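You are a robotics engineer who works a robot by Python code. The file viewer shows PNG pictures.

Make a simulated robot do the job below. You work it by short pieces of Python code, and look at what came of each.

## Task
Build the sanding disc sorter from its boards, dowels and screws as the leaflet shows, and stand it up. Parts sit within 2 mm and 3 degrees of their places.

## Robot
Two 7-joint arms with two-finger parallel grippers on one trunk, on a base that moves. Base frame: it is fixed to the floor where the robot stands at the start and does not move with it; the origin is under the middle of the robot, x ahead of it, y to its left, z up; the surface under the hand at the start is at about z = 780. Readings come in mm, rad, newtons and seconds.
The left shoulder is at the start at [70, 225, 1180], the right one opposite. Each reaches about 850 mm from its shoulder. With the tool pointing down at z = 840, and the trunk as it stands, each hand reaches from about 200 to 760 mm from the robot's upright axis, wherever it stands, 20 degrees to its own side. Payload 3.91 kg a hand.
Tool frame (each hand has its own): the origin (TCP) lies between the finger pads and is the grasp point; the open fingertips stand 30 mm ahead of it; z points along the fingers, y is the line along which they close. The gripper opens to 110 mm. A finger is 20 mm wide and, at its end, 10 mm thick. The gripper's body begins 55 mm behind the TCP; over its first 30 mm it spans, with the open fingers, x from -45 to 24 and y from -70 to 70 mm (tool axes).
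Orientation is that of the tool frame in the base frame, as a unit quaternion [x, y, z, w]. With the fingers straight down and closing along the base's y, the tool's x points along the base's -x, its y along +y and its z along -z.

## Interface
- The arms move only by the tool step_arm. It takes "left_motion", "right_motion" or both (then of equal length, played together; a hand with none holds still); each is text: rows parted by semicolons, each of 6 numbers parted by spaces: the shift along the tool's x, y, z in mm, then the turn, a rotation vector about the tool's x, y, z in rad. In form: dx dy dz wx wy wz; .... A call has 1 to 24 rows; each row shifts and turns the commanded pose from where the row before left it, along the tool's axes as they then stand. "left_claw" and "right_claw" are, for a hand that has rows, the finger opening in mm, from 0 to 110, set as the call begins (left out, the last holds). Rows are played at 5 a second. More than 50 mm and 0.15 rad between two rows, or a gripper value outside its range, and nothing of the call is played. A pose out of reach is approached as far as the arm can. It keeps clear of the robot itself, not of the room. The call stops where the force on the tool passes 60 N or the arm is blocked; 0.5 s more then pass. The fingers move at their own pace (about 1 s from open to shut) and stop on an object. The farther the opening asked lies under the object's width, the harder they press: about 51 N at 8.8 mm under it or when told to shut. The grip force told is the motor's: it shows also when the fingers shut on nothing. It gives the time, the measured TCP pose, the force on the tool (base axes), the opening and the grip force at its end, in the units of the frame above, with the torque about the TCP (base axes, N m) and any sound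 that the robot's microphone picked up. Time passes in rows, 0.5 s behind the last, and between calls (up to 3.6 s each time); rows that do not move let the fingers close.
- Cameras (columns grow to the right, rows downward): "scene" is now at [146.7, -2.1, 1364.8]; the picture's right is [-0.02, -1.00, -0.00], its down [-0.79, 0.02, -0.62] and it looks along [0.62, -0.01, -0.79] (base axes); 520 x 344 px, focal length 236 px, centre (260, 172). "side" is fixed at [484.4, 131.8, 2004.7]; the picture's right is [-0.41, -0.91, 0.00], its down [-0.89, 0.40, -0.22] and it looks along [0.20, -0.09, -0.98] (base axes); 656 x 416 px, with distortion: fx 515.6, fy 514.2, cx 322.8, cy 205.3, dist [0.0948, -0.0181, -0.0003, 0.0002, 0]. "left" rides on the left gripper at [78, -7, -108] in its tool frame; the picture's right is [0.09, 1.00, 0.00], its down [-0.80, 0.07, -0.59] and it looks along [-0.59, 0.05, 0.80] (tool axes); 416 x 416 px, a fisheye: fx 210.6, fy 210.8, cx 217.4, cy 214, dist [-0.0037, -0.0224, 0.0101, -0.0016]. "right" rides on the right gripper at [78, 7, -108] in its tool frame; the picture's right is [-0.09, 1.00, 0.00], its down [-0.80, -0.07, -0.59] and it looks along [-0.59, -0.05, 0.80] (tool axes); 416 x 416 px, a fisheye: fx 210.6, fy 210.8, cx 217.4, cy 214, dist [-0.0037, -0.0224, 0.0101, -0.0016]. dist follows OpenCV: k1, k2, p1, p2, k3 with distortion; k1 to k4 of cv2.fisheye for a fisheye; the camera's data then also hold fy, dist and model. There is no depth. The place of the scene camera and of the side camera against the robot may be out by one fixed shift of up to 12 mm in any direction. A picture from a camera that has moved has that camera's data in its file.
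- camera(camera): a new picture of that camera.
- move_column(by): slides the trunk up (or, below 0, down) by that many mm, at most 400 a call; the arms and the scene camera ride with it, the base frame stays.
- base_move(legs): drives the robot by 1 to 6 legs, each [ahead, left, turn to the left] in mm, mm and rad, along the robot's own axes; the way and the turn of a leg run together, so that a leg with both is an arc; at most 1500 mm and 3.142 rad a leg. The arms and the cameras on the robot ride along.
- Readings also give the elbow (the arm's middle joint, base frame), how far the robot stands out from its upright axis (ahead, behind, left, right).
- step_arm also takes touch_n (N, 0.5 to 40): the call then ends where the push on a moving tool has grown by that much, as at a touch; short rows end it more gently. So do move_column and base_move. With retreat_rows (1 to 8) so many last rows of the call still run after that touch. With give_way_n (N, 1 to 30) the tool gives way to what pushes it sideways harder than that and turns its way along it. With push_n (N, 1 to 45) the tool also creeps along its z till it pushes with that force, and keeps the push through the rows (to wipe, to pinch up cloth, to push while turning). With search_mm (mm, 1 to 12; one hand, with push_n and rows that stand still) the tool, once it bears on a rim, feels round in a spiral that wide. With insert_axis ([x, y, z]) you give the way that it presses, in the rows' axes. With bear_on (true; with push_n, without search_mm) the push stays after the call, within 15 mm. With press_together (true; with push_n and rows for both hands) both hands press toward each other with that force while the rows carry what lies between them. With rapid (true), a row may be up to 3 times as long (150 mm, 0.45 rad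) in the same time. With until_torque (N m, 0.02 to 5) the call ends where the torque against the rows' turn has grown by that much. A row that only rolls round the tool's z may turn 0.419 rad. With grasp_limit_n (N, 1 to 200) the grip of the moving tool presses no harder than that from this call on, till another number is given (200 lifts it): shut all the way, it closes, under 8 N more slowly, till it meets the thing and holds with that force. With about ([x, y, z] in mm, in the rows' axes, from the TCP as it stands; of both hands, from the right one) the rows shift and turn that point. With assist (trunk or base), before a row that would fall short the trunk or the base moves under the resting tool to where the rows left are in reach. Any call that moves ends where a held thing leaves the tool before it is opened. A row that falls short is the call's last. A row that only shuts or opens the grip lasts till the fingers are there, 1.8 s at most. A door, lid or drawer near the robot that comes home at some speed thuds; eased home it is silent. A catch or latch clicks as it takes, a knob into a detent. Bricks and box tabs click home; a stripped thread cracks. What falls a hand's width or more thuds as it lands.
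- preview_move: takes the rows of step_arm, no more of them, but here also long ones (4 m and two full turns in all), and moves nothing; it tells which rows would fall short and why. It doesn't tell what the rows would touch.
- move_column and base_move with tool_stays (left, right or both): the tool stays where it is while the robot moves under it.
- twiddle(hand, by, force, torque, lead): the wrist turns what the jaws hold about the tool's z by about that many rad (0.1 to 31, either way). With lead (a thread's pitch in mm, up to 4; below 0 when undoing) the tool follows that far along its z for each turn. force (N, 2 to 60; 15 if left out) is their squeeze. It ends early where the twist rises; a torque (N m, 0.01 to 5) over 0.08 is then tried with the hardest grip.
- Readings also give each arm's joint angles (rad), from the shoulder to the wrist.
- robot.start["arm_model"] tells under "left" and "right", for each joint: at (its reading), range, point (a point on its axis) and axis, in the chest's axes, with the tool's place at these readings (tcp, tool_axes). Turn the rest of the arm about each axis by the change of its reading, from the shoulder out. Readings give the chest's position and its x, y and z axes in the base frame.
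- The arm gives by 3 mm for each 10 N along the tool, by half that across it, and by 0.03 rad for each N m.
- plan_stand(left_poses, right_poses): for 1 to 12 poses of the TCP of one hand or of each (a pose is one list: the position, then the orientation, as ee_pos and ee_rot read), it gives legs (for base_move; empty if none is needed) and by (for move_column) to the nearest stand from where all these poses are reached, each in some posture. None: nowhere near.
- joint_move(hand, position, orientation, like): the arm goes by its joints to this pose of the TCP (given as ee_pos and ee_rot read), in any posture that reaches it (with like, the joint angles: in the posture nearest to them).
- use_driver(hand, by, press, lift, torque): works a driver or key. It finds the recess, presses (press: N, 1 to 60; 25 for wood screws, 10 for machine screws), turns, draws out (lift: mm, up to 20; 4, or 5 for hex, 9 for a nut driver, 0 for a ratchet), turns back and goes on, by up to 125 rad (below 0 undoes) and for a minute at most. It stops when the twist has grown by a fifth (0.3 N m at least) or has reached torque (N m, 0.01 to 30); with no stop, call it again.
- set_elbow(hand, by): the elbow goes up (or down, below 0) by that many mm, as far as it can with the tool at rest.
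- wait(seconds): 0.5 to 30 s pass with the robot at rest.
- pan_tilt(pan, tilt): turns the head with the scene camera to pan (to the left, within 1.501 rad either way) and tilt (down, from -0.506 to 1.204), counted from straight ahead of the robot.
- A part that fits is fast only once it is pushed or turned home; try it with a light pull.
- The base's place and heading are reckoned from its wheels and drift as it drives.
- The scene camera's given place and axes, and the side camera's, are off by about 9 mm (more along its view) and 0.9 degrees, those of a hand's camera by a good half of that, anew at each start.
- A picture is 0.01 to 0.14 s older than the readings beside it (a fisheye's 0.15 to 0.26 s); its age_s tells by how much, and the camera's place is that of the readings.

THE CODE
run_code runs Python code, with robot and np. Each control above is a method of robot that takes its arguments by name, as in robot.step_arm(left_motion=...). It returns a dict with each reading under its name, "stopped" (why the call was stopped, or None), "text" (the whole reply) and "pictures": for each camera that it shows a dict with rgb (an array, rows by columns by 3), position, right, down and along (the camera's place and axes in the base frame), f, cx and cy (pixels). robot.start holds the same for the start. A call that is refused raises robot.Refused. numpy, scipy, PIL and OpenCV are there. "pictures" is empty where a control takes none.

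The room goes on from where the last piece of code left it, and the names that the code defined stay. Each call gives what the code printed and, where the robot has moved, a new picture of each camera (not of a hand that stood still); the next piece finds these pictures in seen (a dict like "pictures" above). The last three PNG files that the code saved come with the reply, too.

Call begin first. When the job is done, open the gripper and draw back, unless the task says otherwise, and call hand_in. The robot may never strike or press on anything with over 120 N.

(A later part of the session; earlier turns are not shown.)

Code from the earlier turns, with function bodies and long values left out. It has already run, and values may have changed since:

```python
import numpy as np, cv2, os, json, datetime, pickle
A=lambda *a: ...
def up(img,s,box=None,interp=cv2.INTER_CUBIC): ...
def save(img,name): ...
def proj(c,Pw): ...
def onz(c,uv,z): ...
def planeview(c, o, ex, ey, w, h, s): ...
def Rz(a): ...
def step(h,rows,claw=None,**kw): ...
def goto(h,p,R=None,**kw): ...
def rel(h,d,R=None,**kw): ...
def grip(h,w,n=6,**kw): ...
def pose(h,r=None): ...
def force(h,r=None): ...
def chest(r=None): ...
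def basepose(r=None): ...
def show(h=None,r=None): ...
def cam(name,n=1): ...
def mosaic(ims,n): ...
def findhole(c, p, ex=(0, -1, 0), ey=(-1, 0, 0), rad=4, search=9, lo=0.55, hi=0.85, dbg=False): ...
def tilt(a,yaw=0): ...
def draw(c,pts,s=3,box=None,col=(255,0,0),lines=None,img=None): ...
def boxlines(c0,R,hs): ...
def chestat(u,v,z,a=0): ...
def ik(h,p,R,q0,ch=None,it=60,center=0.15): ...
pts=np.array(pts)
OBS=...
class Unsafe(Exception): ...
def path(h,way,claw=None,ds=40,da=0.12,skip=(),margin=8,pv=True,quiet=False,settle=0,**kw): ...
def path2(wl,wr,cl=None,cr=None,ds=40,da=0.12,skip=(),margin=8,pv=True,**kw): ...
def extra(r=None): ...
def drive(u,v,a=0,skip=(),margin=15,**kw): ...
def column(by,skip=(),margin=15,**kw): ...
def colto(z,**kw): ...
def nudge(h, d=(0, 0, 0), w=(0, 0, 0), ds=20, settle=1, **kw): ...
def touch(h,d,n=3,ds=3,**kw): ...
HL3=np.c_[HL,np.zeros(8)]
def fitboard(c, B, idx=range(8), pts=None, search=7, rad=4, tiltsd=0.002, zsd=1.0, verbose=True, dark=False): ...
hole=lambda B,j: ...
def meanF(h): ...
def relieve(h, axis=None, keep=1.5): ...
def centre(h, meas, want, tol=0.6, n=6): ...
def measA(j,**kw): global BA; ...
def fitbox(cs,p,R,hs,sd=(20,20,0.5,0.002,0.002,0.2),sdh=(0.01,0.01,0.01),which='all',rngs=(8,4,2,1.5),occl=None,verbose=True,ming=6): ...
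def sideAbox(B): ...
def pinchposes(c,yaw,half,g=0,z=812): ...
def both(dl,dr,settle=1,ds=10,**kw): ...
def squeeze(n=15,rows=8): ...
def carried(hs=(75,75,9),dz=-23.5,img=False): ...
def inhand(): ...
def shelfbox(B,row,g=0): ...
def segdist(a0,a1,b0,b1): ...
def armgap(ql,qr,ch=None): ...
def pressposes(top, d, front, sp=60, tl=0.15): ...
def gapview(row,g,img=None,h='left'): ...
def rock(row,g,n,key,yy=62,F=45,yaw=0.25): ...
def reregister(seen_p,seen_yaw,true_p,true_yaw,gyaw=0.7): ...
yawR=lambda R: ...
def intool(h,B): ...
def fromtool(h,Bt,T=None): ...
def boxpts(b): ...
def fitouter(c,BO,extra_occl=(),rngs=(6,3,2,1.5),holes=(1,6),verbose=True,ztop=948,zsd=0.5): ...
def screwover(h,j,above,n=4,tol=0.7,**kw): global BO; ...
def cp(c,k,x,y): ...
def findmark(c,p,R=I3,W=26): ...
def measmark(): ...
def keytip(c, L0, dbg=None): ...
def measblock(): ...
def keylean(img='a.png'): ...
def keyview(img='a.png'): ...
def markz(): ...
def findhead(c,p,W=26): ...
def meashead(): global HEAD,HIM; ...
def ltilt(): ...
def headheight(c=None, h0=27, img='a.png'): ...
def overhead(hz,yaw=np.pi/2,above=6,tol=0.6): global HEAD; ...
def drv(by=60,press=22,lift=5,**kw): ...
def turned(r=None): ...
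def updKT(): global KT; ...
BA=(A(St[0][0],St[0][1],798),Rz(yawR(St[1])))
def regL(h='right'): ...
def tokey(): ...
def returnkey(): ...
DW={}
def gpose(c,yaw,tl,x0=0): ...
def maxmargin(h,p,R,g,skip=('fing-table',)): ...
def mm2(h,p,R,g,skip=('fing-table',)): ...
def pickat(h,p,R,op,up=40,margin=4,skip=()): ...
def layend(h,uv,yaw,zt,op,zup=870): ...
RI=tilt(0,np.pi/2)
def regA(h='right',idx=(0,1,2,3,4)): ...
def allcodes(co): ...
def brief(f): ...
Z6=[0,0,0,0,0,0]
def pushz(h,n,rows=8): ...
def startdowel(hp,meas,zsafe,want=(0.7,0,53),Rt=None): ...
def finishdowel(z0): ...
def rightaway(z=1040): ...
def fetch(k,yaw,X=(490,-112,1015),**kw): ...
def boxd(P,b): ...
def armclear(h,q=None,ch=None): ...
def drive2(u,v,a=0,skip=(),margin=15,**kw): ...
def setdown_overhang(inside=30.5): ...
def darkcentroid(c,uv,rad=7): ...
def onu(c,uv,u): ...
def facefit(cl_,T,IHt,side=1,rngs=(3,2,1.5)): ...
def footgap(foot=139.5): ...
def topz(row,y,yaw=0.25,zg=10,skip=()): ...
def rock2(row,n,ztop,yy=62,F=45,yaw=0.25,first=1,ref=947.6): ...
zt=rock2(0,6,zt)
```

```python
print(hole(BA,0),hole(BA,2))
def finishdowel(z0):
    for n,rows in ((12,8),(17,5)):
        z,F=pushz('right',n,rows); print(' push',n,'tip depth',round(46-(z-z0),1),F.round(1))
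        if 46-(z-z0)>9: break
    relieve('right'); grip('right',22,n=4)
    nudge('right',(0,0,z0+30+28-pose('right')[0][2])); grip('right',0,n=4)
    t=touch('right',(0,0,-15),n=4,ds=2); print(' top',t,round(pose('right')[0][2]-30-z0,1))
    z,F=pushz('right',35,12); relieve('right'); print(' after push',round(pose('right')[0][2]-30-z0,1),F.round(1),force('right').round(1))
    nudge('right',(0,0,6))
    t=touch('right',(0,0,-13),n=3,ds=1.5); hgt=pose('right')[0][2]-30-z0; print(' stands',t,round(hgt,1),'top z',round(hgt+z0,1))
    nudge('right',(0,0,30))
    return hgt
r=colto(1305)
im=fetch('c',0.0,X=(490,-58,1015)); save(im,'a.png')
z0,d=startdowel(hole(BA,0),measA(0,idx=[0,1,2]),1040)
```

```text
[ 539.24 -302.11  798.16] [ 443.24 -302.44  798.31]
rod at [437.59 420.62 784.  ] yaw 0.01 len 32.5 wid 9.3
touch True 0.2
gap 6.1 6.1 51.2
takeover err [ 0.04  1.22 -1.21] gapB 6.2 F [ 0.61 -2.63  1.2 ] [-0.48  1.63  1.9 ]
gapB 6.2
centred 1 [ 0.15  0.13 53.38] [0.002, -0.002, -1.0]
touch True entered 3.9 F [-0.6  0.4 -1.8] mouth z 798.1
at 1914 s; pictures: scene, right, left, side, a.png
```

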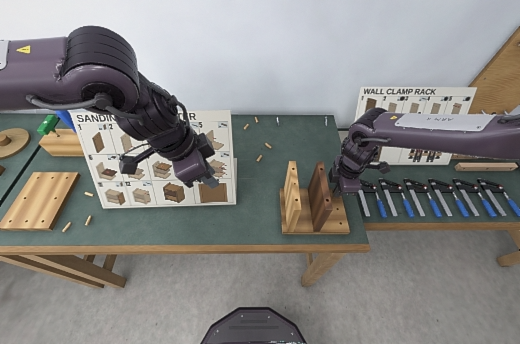

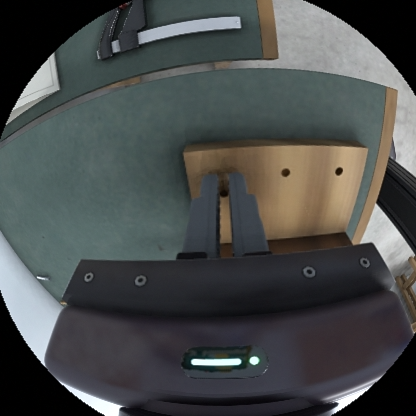

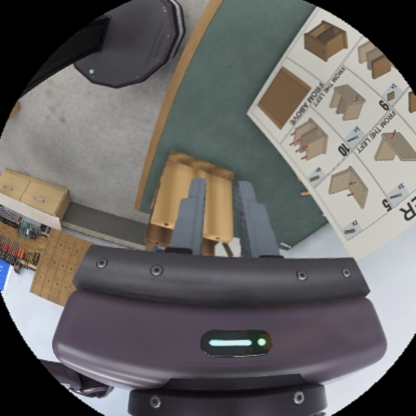

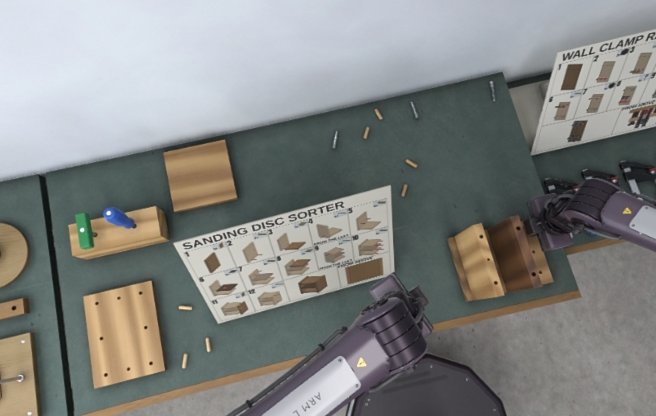

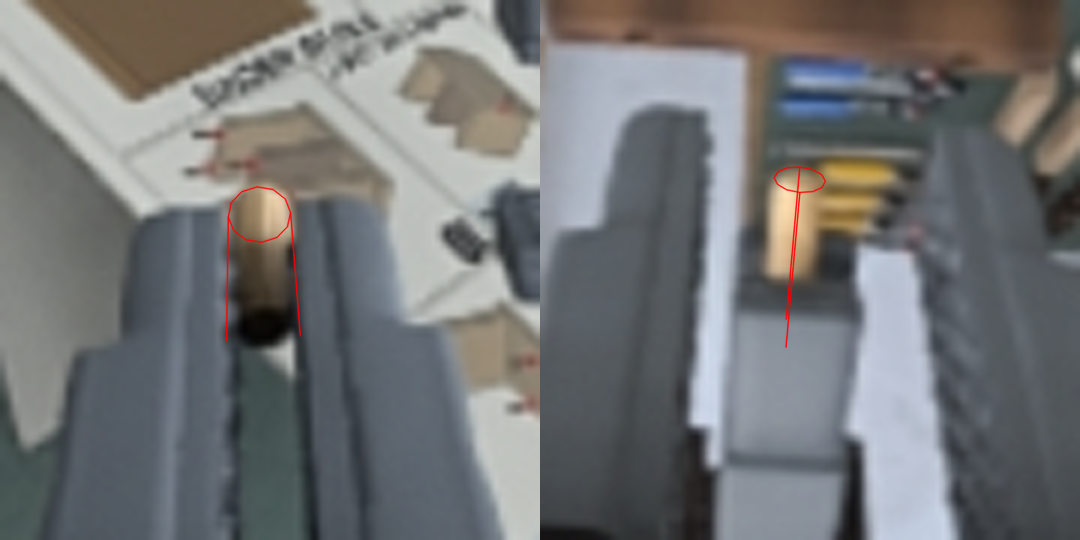

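```python
h0=finishdowel(z0)
def rightaway(z=1040):
    p=pose('right')[0]
    path('right',[(A(p[0],p[1]-15,z),RI),(A(470,-300,z+30),tilt(0.3,1.0))],claw=26,margin=5)
rightaway()
im=fetch('f',0.0,X=(490,-58,1015)); save(im,'a.png')
z0,d=startdowel(hole(BA,2),measA(2,idx=[1,2]),1040)
```

```text
push 12 tip depth 5.2 [-2.1 -1.7 10.6]
 push 17 tip depth 8.0 [-2.  -1.6 16. ]
 top True 20.8
 after push 18.8 [-6.  -3.4 34.6] [ 0.8 -0.6  2.6]
 stands True 18.0 top z 816.1
rod at [461.33 470.14 784.  ] yaw 0.02 len 32.5 wid 9.2
touch True 1.3
gap 6.1 6.1 51.7
takeover err [ 0.27 -0.46 -0.8 ] gapB 6.1 F [ 2.6   0.29 -0.2 ] [-1.36  0.1   0.9 ]
gapB 6.1
Traceback (most recent call last):
  File "code156", line 7, in <module>
    z0,d=startdowel(hole(BA,2),measA(2,idx=[1,2]),1040)
         ~~~~~~~~~~^^^^^^^^^^^^^^^^^^^^^^^^^^^^^^^^^^^^
  File "code127", line 8, in startdowel
    e=centre('right',meas,want)
  File "code35", line 38, in m
    BA,e,n,c=holetool('right',BA,j,verbose=False,**kw); return e,n
             ~~~~~~~~^^^^^^^^^^^^^^^^^^^^^^^^^^^^^^^^^
Unsafe: holes not found
at 1964 s; pictures: scene, right, side, a.png
```

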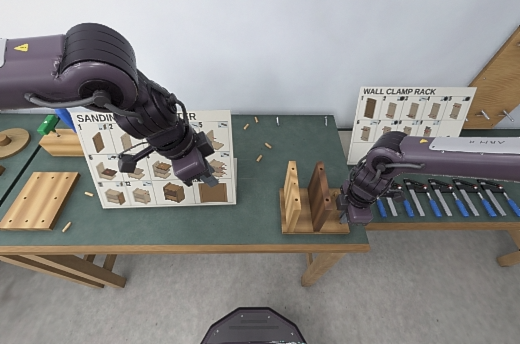

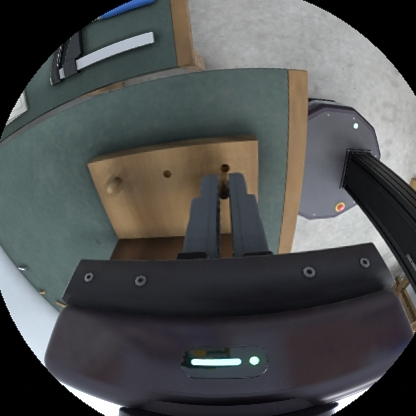

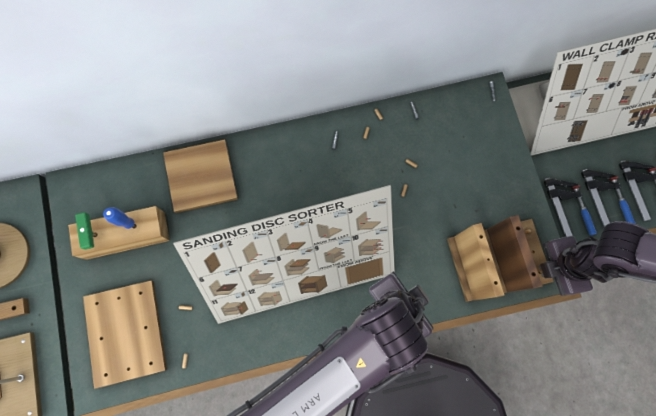

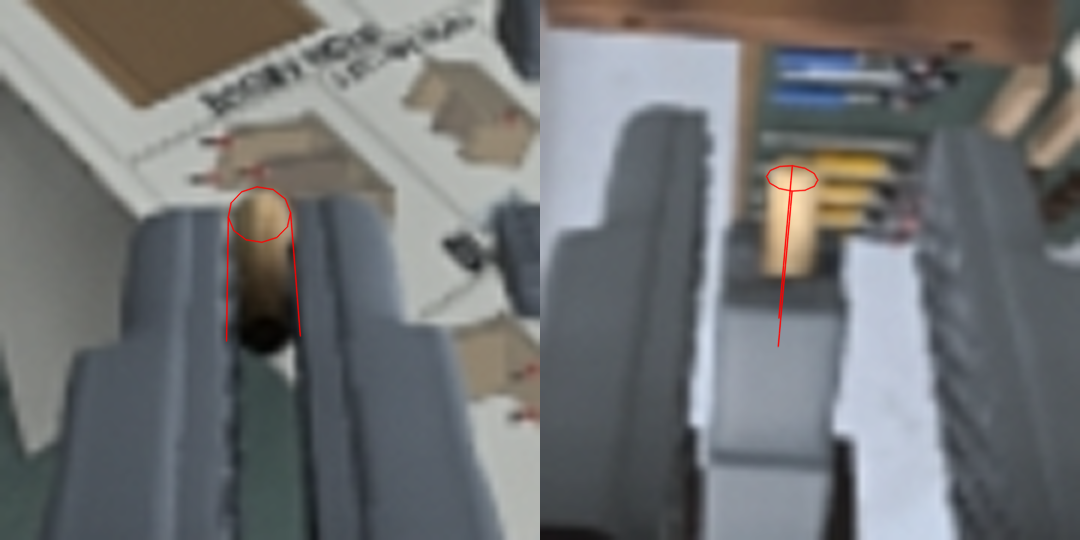

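```python
def measref(refs,target,rads,Bf=None,search=4):
    def m():
        Bb=BA if Bf is None else Bf()
        c=cam('right',2); T=c['T']; ds=[]
        for q,rad in zip(refs,rads):
            P=Bb[0]+Bb[1]@A(q); f=findhole(c,P,Bb[1][:,0],Bb[1][:,1],rad=rad,search=search)
            if f is not None: ds.append(f['p']-P); print('   ref',q,(f['p']-P).round(2),round(f['r'],1),round(f['rough'],3))
        d=np.mean(ds,0); P=Bb[0]+Bb[1]@A(target)+d
        m.c=c; m.P=P
        return T[1].T@(P-T[0]),T[1].T@A(0,0,1)
    return m
print(HL3[1],HL3[2],BA[0])
m=measref([HL3[1]],HL3[2],[3.7]); print(m())
uv=proj(m.c,m.P); h_=darkcentroid(m.c,uv,5); print(uv,h_,onz(m.c,h_,m.P[2]),m.P)
save(draw(m.c,[m.P],6,(140,130,290,220)),'a.png')
```

```text
[-78.   0.   0.] [-78.  48.   0.] [ 494.46 -222.03  797.74]
   ref [-78.   0.   0.] [ 1.26 -1.49 -0.  ] 3.3 0.025
(array([ 0.7 ,  0.88, 57.64]), array([ 0.01,  0.  , -1.  ]))
[223.54 168.15] [224.67 167.83] [ 447.15 -301.96  797.77] [ 448.09 -301.75  797.77]
at 1964 s; pictures: a.png
```

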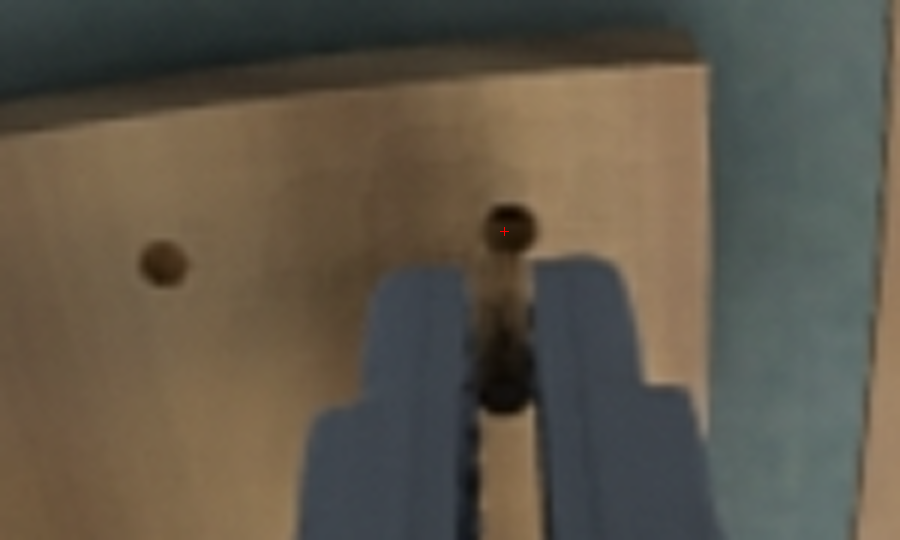

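```python
def measdirect(P0,rad=5):
    st={'P':A(P0)}
    def m():
        c=cam('right',2); T=c['T']; uv=proj(c,st['P'])
        for i in range(2): uv=darkcentroid(c,uv,rad)
        st['P']=onz(c,uv,st['P'][2]); m.c=c; m.P=st['P']
        return T[1].T@(st['P']-T[0]),T[1].T@A(0,0,1)
    return m
m2=measdirect(A(447.15,-301.96,797.8))
e=centre('right',m2,(0.5,0,59))
save(draw(m2.c,[m2.P],6,(140,130,290,220)),'a.png')
z0=pose('right')[0][2]-e[2]
t=touch('right',(0,0,-(e[2]-46)-9),n=5,ds=2); d=46-(pose('right')[0][2]-z0)
print(t,'entered',round(d,1),force('right').round(1),z0)
if d>2.5: h2=finishdowel(z0)
```

```text
centred 2 [ 0.46 -0.29 57.96] [0.005, 0.002, -1.0]
True entered 3.0 [-1.1 -1.  -2.2] 797.935077168374
 push 12 tip depth 8.0 [-0.9 -3.2  9.4]
 push 17 tip depth 9.7 [-3.5 -1.8 17. ]
 top True 20.7
 after push 17.3 [-2.5 -4.3 35.6] [0.6 0.1 1.6]
 stands True 17.8 top z 815.7
at 1986 s; pictures: scene, right, side, a.png
```

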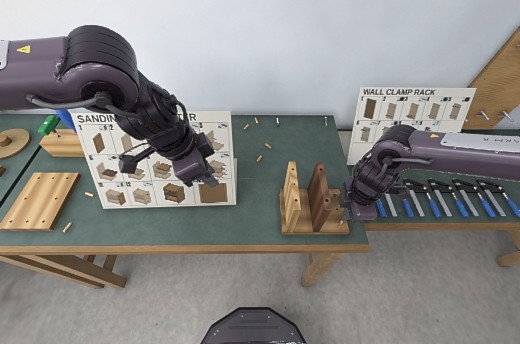

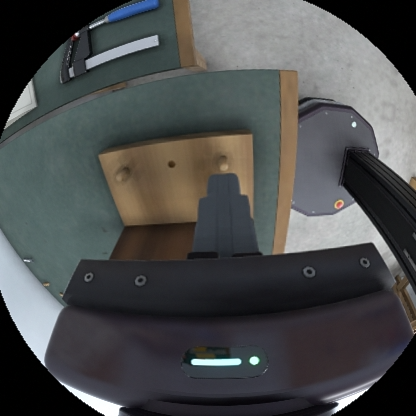

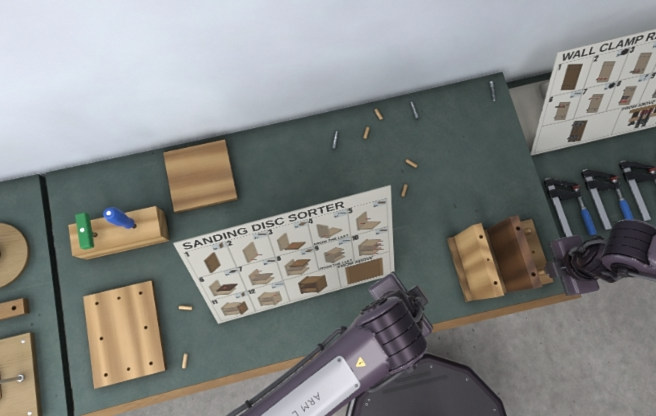

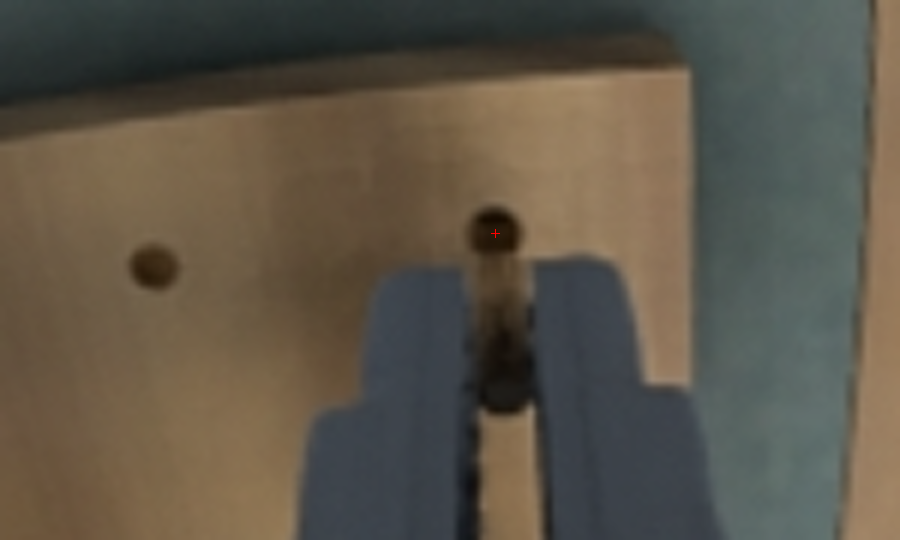

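```python
r=path('right',[(A(492,-335,880),tilt(0.35,np.pi/2))],claw=90,settle=1)
c1=cam('right',2)
r=path('right',[(A(492,-335,1000),RI),(A(494,-320,1020),tilt(0,0)),(A(494,-301,985),tilt(0,0))],claw=80,settle=2)
c2=cam('right',4)
SAf=fitbox([c2],*sideAbox(BA),sd=(4,4,0.7,0.002,0.002,0.02),rngs=(6,4,2,1.5),occl=lambda P: np.zeros(len(P),bool)) if False else None
brief(fitbox)
save(mosaic([up(c1['rgb'],3,(80,60,380,280)),up(c2['rgb'],3,(116,40,416,260))],2),'a.png')
```

```text
fitbox : A p () R copy () A hs () =>p0; =>R0; =>h0; np zeros 9 () =>x; np r_ sd sdh =>sd; R0 h0 p0 <code object <lambda> at 0x7f7d4990a9d0, file "<string>", line 53> =>st; rngs =>rg; st x () =>p, R; =>hs; =>data; cs =>c; boxedges c, p R, hs which () =>Q, D; len Q () 0 bool(==) edgehits c, p Q, R T @ + D, R T @ rg, ming occl () =>ok; =>hit; =>nn; data append c, Q ok hs / hit ok nn ok () data sd st <code object res at 0x7f7d4aab7690, file "<string>", line 60> =>res; least_squares res x np minimum sd (1, 1, 1, 0.01, 0.01, 0.01, 1, 1, 1) () rg 5 bool(<) 'cauchy' 'soft_l1' rg 3 bool(<) 1.5 4 ('x_scale', 'loss', 'f_scale') () =>s; s x =>x; st x () =>p, R; =>hs; s fun None -9 0.3 * =>e; verbose print 'box' p 'turn' rv R0 T R @ () round 4 () tolist () 'size' 2 hs * 'n' len e () 'med px' np median np abs e () () round 2 () 'inl' np abs e () 0.6 < mean () round 2 () () p, R hs None
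at 1992 s; pictures: scene, right, side, a.png
```

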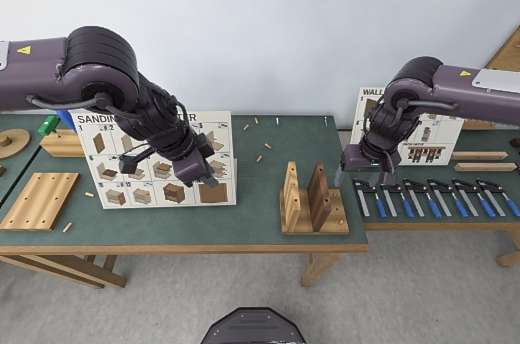

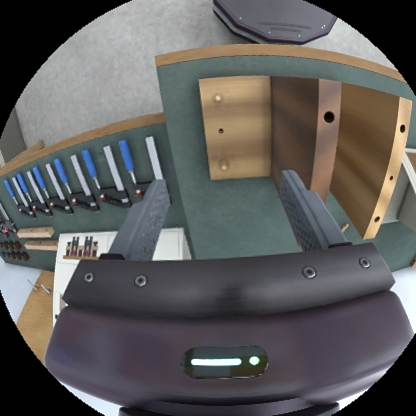

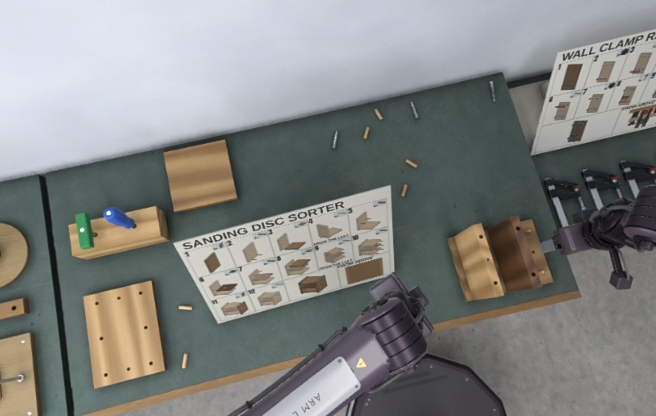

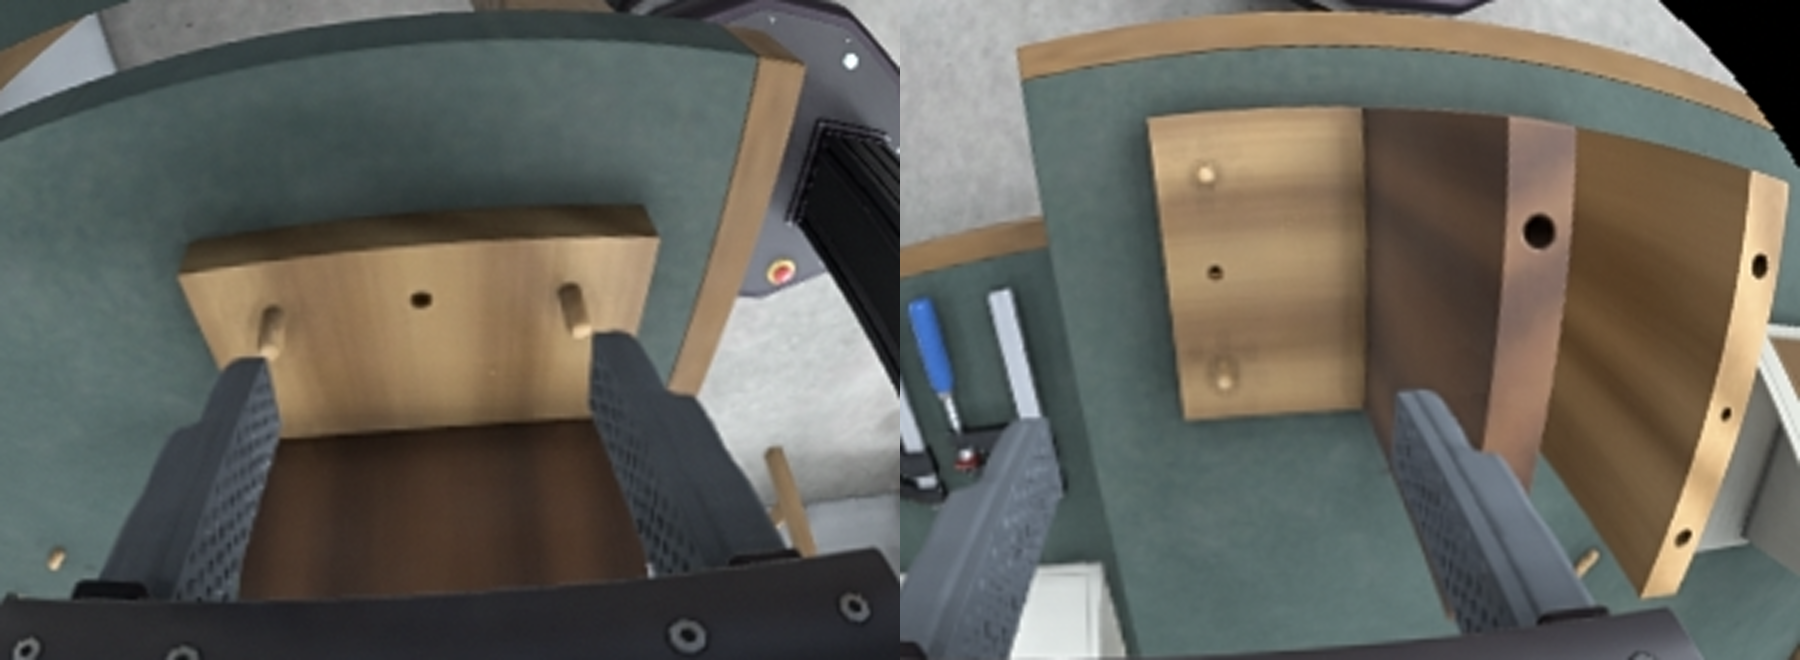

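```python
grip('right',40,n=4)
r=goto('right',A(494,-301,945),tilt(0,0),margin=5,settle=2)
c2=cam('right',4)
TOPH=np.array([[0,48,150],[0,-48,150],[78,48,150],[78,-48,150],[-78,48,150],[-78,-48,150]],float)
Bt=fitboard(c2,BA,idx=[0,1,2,3],pts=TOPH,search=7)
pts=[Bt[0]+Bt[1]@A(q) for q in ([-78,48,18],[-78,-48,18],[-78,0,0])]+[Bt[0]+Bt[1]@q for q in TOPH[:4]]
print([proj(c2,p).round(1) for p in pts])
save(draw(c2,pts,5,(156,50,416,270)),'a.png')
```

```text
Traceback (most recent call last):
  File "code160", line 5, in <module>
    Bt=fitboard(c2,BA,idx=[0,1,2,3],pts=TOPH,search=7)
Unsafe: holes not found
at 1995 s; pictures: scene, right, side
```

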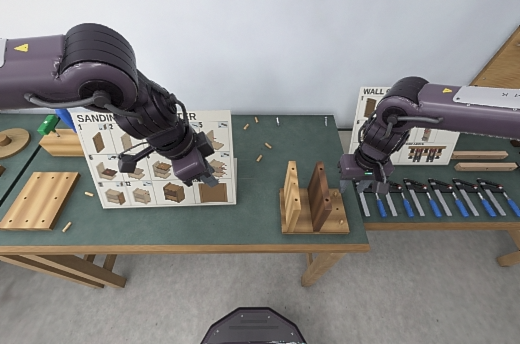

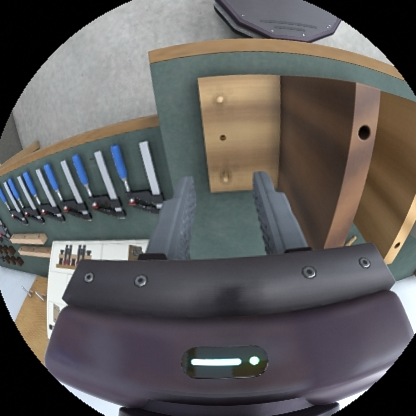

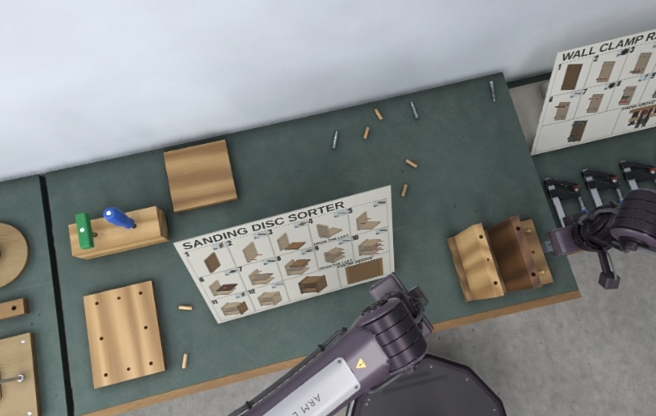

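```python
def findtop(c,P,rad=3.4,search=4):
    s=6; W=2*(search+rad+5)
    im=planeview(c,A(P),A(0,-1,0),A(-1,0,0),W,W,s).astype(np.float32); g=im.mean(2); n=g.shape[0]
    k=int((rad+2.5)*s); ky,kx=np.mgrid[-k:k+1,-k:k+1]; kr=np.hypot(kx,ky)/s
    inn=kr<rad*0.85; ring=(kr>rad+0.7)&(kr<rad+2.3)
    sc=cv2.filter2D(g,-1,(inn/inn.sum()-ring/ring.sum()).astype(np.float32))
    yy,xx=np.mgrid[:n,:n]; X=xx/s-W/2; Y=yy/s-W/2; sc[np.hypot(X,Y)>search]=-1e9
    j,i=np.unravel_index(np.argmax(sc),sc.shape)
    return A(P)+A(0,-1,0)*X[j,i]+A(-1,0,0)*Y[j,i],sc[j,i]
def rowmeas(c,B,img=None):
    a,sa=findtop(c,B[0]+B[1]@A(-78,48,18)); b,sb=findtop(c,B[0]+B[1]@A(-78,-48,18))
    f=findhole(c,B[0]+B[1]@A(-78,0,0),B[1][:,0],B[1][:,1],rad=3.6,search=5)
    print('tops',a.round(1),b.round(1),'score',round(sa),round(sb),'spacing',round(np.linalg.norm(a-b),1),'mid',((a+b)/2).round(2),'hole',f['p'].round(2),'yaw',round(np.arctan2(b[1]-a[1],b[0]-a[0]),4))
    if img: save(draw(c,[a,b,f['p']],6,(170,60,330,210)),img)
    return a,b,f['p']
rowmeas(c2,BA,'a.png')
SAf=fitbox([c2],*sideAbox(BA),sd=(4,4,0.7,0.002,0.002,0.02),rngs=(5,3,2,1.5))
print((SAf[0]+SAf[1]@A(-78,0,9)).round(2),yawR(SAf[1])-np.pi/2)
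```

```text
tops [ 444.8 -300.5  815.8] [ 541.3 -301.7  815.6] score 58 41 spacing 96.5 mid [ 493.   -301.14  815.7 ] hole [ 493.52 -301.34  797.71] yaw -0.0126
box [ 493.6  -223.73  785.12] turn [-0.0001, 0.0436, -0.0033] size [200. 150.  18.] n 70 med px 0.09 inl 0.91
[ 493.73 -301.27  797.47] 0.0014876229726201728
at 1995 s; pictures: a.png
```

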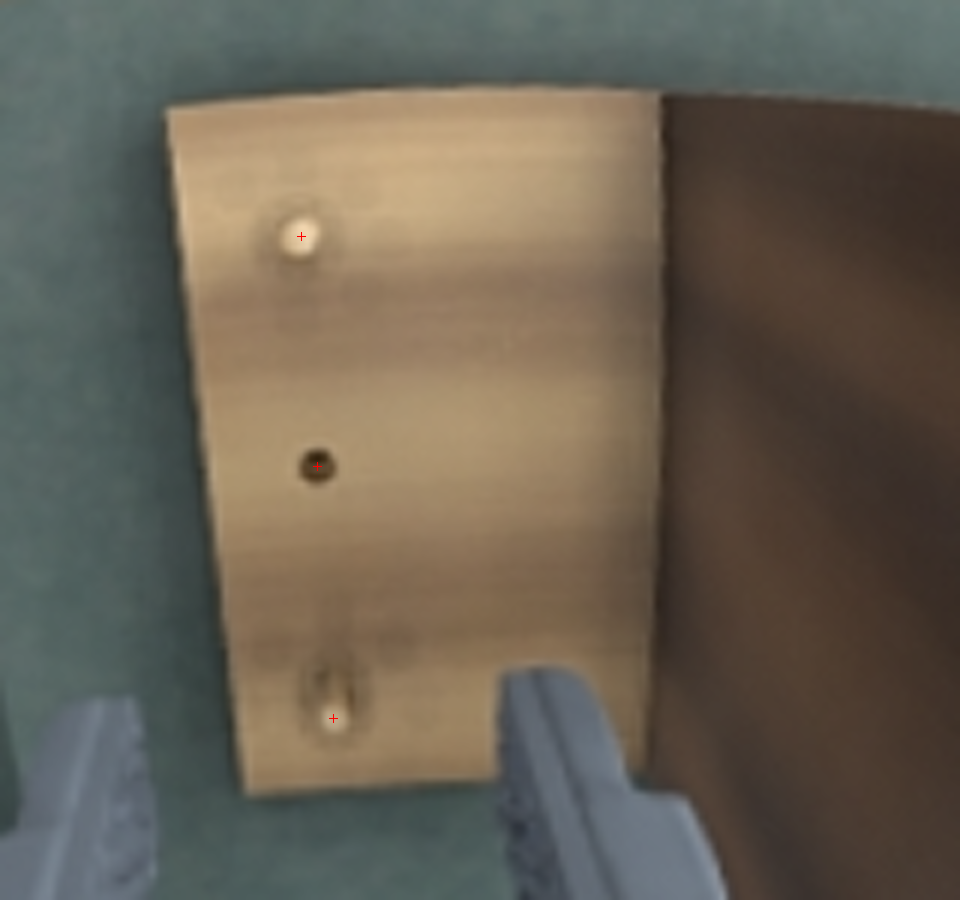

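```python
BA=(A(493.6,-223.3,798),Rz(np.pi/2+0.002))
OBS['sideA']=sideAbox(BA); OBS['sh1']=shelfbox(BA,78); OBS['sh2']=shelfbox(BA,0)
r=rel('right',(0,0,90),margin=5)
r=colto(1435)
r=drive(0,400,0)
b=basepose(); print(b)
HP=pinchposes(A(b[0]+500,b[1]+15),0,75,25,1120)
r=path2([HP[0]],[HP[1]],66,66)
regL('left')
r=drive2(285,400,0)
cl_=cam('left',2); cr_=cam('right',2)
BS=fitbox([cl_,cr_],A(851,415,789),np.eye(3),(75,75,9),sd=(20,20,0.01,0.002,0.002,0.2))
show(); print(armclear('left'),armclear('right'))
```

```text
[  0.78 400.52   0.  ]
board [526.95 639.27 795.75] yaw -0.0025 normal [0.0001, -0.0, 1.0] holes [0, 1, 2, 3, 4, 5, 6, 7] px 0.03
frame shift [4.25 2.53 0.  ] -0.0008
box [853.19 414.17 789.  ] turn [-0.0004, -0.0003, -0.0061] size [150. 150.  18.] n 164 med px 0.28 inl 0.81
left p [ 787.04  519.29 1121.4 ] z [0.004, -0.001, -1.0] y [1.0, -0.003, 0.004] F [ 0.7 -0.7 -0.4] M [-0.02  0.02 -0.05] gap 66.2 0.0 q [ 1.78  0.47 -2.02  1.63 -1.21  0.16  1.16]
right p [ 786.21  301.4  1119.4 ] z [0.007, 0.005, -1.0] y [-1.0, 0.006, -0.007] F [ 1.1 -0.3  0.2] M [-0.    0.02 -0.01] gap 66.1 0.1 q [ 1.86  0.37 -2.14  1.63 -1.09  0.23  1.25]
base [283.668, 401.332, -0.007] chest z 1435.0 t 2007.3
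(116, 'wall', [630.0, 747.0, 1483.0]) (117, 'wall', [632.0, 84.0, 1507.0])
at 2007 s; pictures: scene, right, left, side
```

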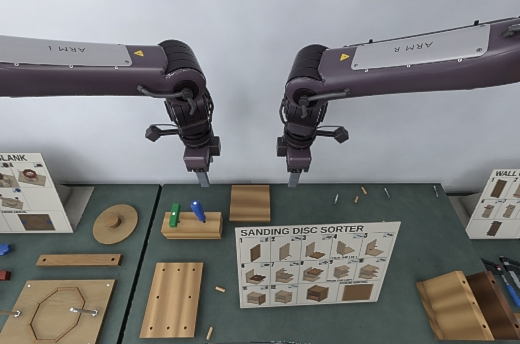

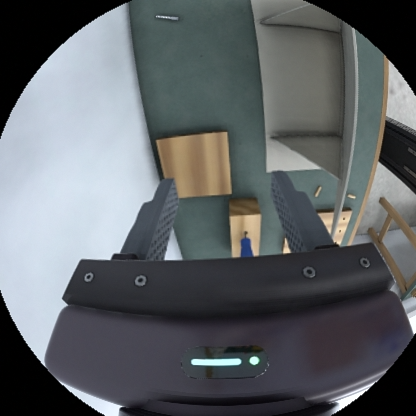

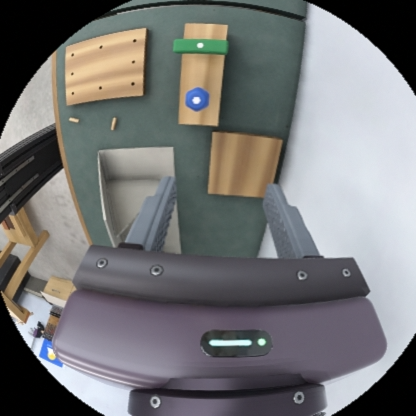

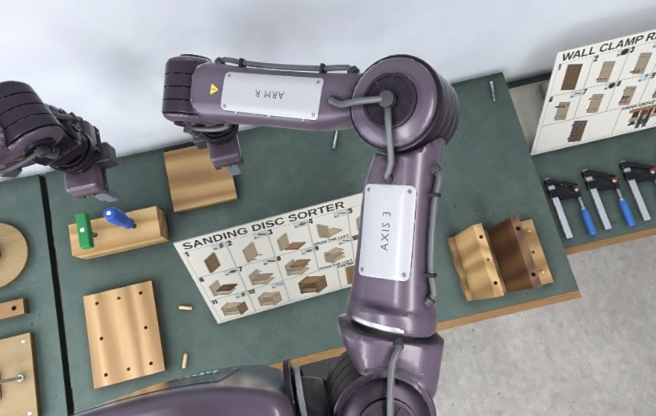

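```python
HP=pinchposes(BS[0],yawR(BS[1]),75,6,1112)
print(mm2('left',HP[0][0]-A(0,0,300),HP[0][1],66,skip=('fing-table','shA')),mm2('right',HP[1][0]-A(0,0,300),HP[1][1],66,skip=('fing-table','shA')))
r=path2([HP[0]],[HP[1]])
r=column(-190,margin=8)
print(armclear('left'),armclear('right'))
cl_=cam('left',2); cr_=cam('right',2)
BS=fitbox([cl_,cr_],BS[0],BS[1],(75,75,9),sd=(20,20,0.01,0.002,0.002,0.2),sdh=(1,1,0.01))
ch=chest(); ch=(ch[0]-A(0,0,110),ch[1]); print(armclear('left',None,ch),armclear('right',None,ch))
save(mosaic([draw(c,None,3,(60,40,380,280),lines=boxlines(*BS)) for c in (cl_,cr_)],2),'a.png')
```

```text
(14.8, 'fing-block') (24.2, 'body-wall')
(46, 'wall', [651.0, 693.0, 1282.0]) (46, 'wall', [651.0, 142.0, 1300.0])
box [853.45 414.59 789.  ] turn [-0.0001, -0.0004, -0.0037] size [148.95 152.07  18.  ] n 88 med px 0.17 inl 0.89
(43, 'blue', [651.0, 693.0, 1172.0]) (46, 'wall', [651.0, 142.0, 1190.0])
at 2012 s; pictures: scene, right, left, side, a.png
```

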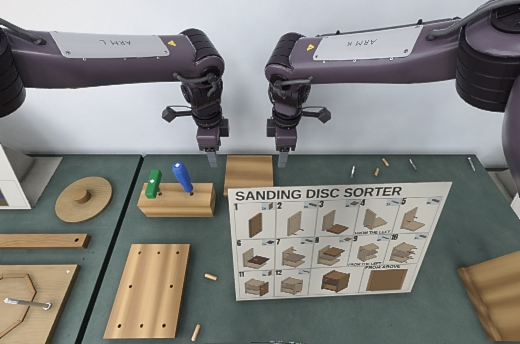

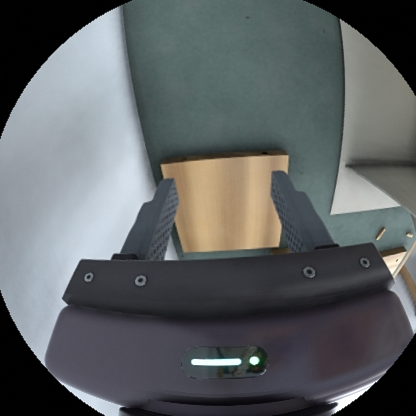

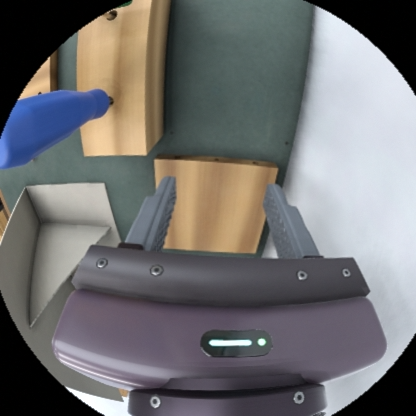

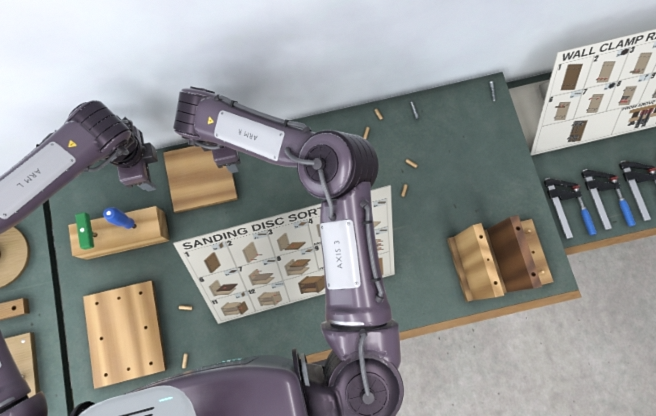

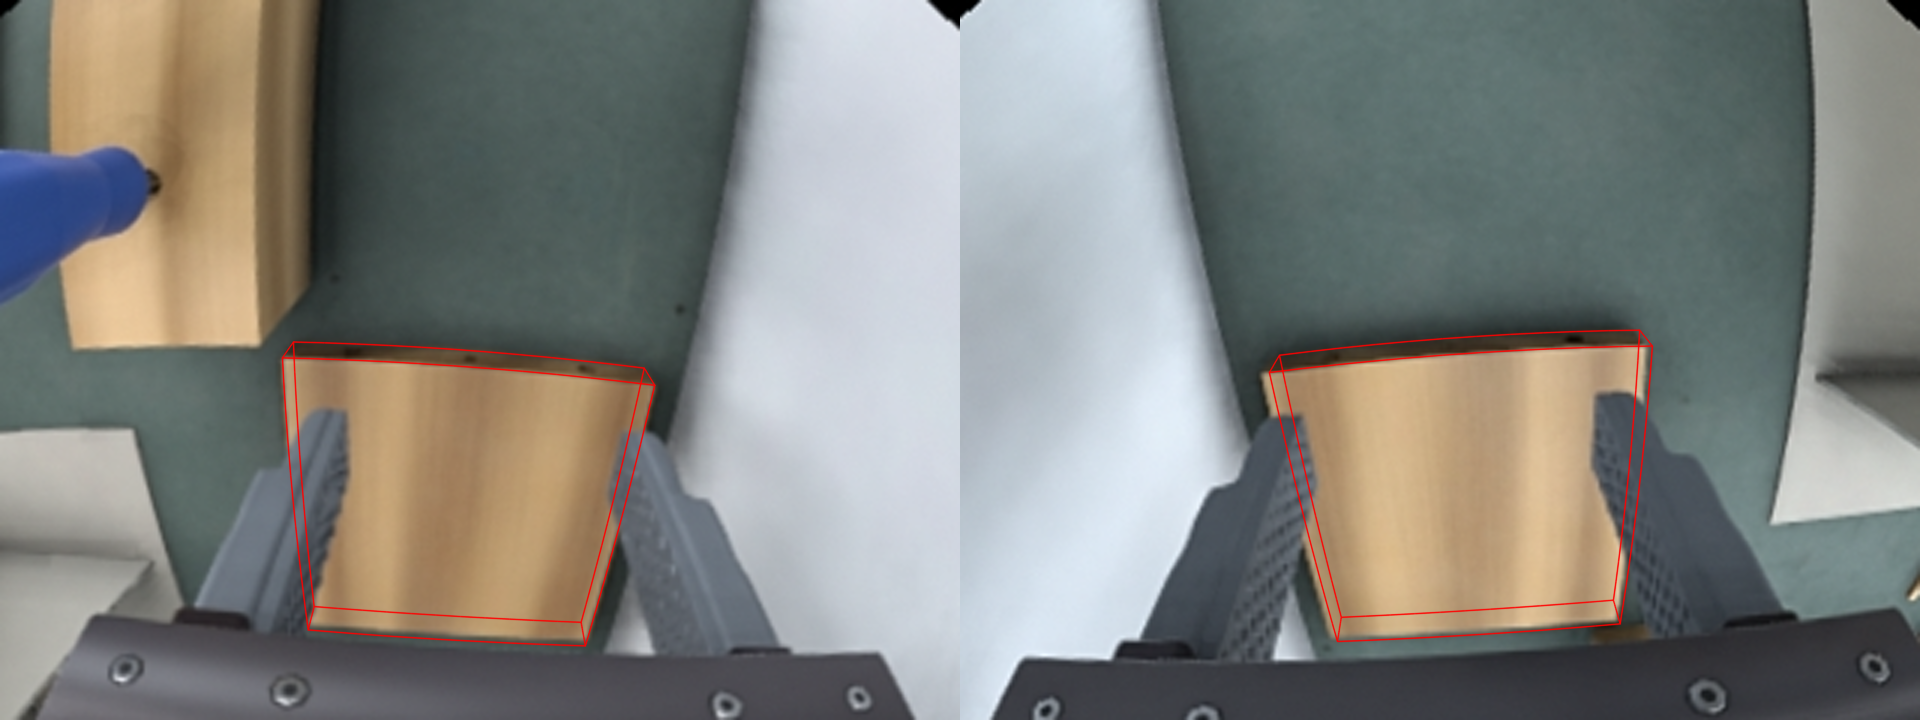

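```python
OBS.pop('shA')
def pinchdown(cxy,yaw,half=75):
    HP=pinchposes(A(cxy[0],cxy[1]),yaw,half,6,pose('left')[0][2])
    path2([HP[0]],[HP[1]],skip=('fing-table',),margin=5)
    column(852-pose('left')[0][2],margin=5)
    column(-34,skip=('fing-table',),margin=5,touch_n=4)
    print(pose('left')[0],pose('right')[0],chest()[0])
    if pose('left')[0][2]>822: raise Unsafe('stopped high')
    HP=pinchposes(A(cxy[0],cxy[1]),yaw,half,2,812.6)
    both(HP[0][0]-pose('left')[0],HP[1][0]-pose('right')[0],ds=2)
    print(pose('left')[0],pose('right')[0],force('left'),force('right'))
    squeeze(15)
    print(pose('left')[0],pose('right')[0],force('left'),force('right'),chest()[0])
pinchdown((853.5,414.6),-0.004)
r=column(30,skip=('fing-table',),margin=0)
B=carried(img=True)
show()
```

```text
[853.07 506.01 816.7 ] [849.66 324.87 816.9 ] [ 293.09  403.18 1139.6 ]
[852.99 500.56 813.7 ] [854.22 326.94 811.1 ] [ 0.52 -0.5  -0.3 ] [-0.88 -0.2   0.6 ]
[854.38 498.51 813.1 ] [854.69 330.23 811.6 ] [ 0.59 15.32  2.3 ] [ -1.63 -14.84   4.1 ] [ 292.52  403.46 1141.2 ]
board rel [ 1.45 -0.12  0.25] [0.003, 0.001, -0.006] F [ 0.4 14.3 -1.5] [ -0.8 -12.6  -1.3]
left p [855.15 498.28 840.9 ] z [-0.01, 0.016, -1.0] y [1.0, -0.01, -0.01] F [ 0.4 14.3 -1.5] M [ 0.25  0.05 -0.09] gap 66.2 0.2 q [ 1.72  0.25 -2.06  1.23 -1.2   0.27  1.  ]
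right p [853.85 329.01 839.8 ] z [-0.004, -0.017, -1.0] y [-1.0, 0.01, 0.004] F [ -0.8 -12.6  -1.3] M [-0.21  0.01  0.18] gap 66.0 0.9 q [ 1.78  0.14 -2.19  1.22 -1.09  0.38  1.12]
base [283.886, 401.279, -0.007] chest z 1170.0 t 2021.2
at 2021 s; pictures: scene, right, left, side, a.png
```

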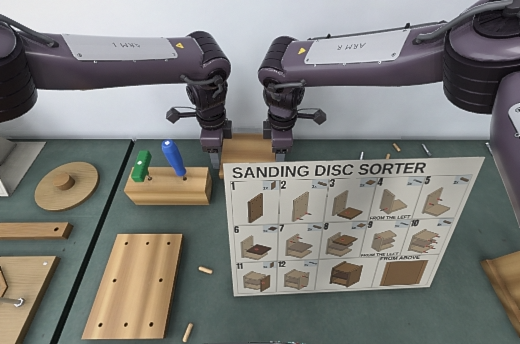

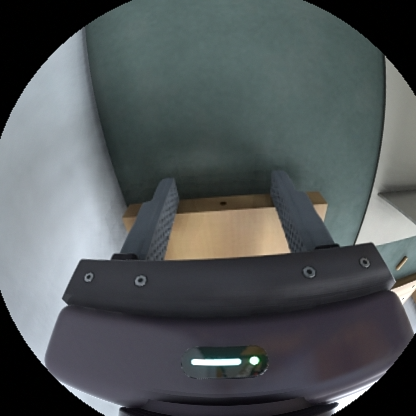

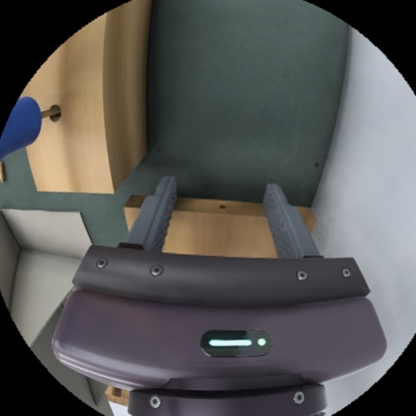

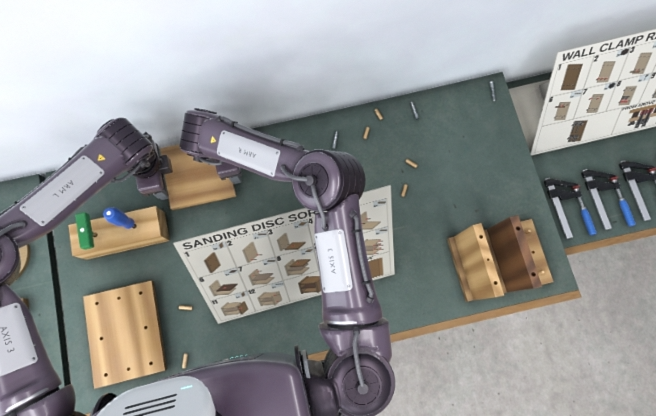

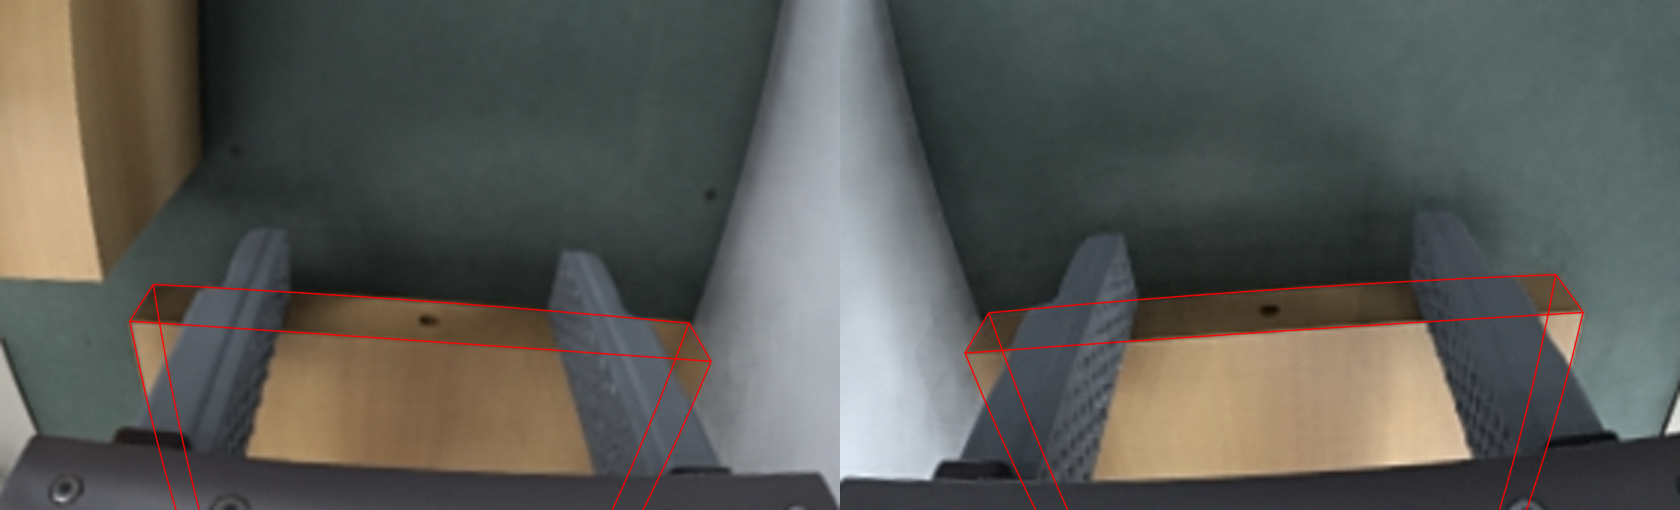

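```python
r=column(130,margin=5); B=carried()
r=column(138,margin=5); B=carried(); print(B[0],chest()[0])
assert B[0][2]-9>1068 and abs(force('left')[1])>10
b=basepose()
r=drive2(b[0]-320,b[1],b[2]); B=carried(); print(B[0])
b=basepose()
r=drive2(b[0]+(402-B[0][0]),b[1]+(130-B[0][1]),b[2]); B=carried(); print(B[0])
r=column(-230); B=carried(); print(B[0],yawR(B[1]))
ue,B=setdown_overhang()
r=column(-(B[0][2]-789-12),skip=('fing-table',),margin=3); B=carried(); print(B[0])
assert B[0][0]-ue>25
r=column(-16,skip=('table',),margin=0,touch_n=3)
show()
```

```text
board rel [ 1.34 -0.1   0.28] [0.002, 0.0, -0.006] F [-0.3 12.5 -1.6] [ -0.7 -13.5  -0.5]
board rel [ 1.35 -0.13 -0.25] [0.002, -0.0, -0.006] F [ 1.3 15.  -1.7] [ -0.6 -14.8  -1.9]
[ 856.04  413.91 1084.13] [ 295.74  403.28 1436.7 ]
board rel [ 1.61 -0.29  0.55] [-0.002, -0.005, -0.007] F [ 0.5 13.9 -1.1] [  0.4 -13.3  -0.7]
[ 534.91  415.15 1086.14]
board rel [ 1.44 -0.11  0.45] [0.004, -0.003, -0.006] F [ 0.6 13.7 -1.2] [ -1.2 -14.2  -1.4]
[ 402.03  129.87 1085.65]
board rel [2.16 0.07 1.56] [0.01, -0.0, -0.009] F [ 0.7 12.9 -2. ] [  0.2 -13.   -0.9]
[401.65 132.37 857.94] -0.017959835399772
[[236.1 371.  388.2]
 [276.1 371.2 388.5]
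 [316.1 371.5 388.8]
 [ 28.9 370.8 387.2]
 [-11.1 370.2 387.2]
 [-51.1 370.  387. ]]
board rel [2.18 0.07 1.56] [0.009, 0.0, -0.009] F [ 0.7 12.9 -2. ] [  0.2 -13.   -0.9]
edge 370.875 du -0.28825508092398877
board rel [ 1.68 -0.12  0.5 ] [0.002, 0.002, -0.007] F [-0.1 13.5 -1. ] [ -0.1 -12.6  -1.2]
[401.19 131.76 800.16]
STOPPED the force on the tool changed by as much as was asked; the commanded pose is now the measured one
   >> stopped: the force on the tool changed by as much as was asked; the commanded pose is now the measured one
left p [401.52 216.18 812.8 ] z [-0.01, 0.016, -1.0] y [1.0, -0.013, -0.01] F [-0.   1.5 -0.4] M [0.01 0.   0.06] gap 66.2 0.4 q [ 1.71  0.25 -2.05  1.23 -1.22  0.27  0.99]
right p [399.59  47.38 812.  ] z [-0.006, -0.021, -1.0] y [-1.0, 0.013, 0.006] F [ 0.9 -0.2  0.2] M [-0.03  0.01  0.02] gap 65.9 0.1 q [ 1.78  0.14 -2.17  1.22 -1.11  0.37  1.11]
base [-169.994, 121.589, -0.007] chest z 1138.9 t 2046.2
STOPPED the force on the tool changed by as much as was asked; the commanded pose is now the measured one
at 2046 s; pictures: scene, right, left, side
```

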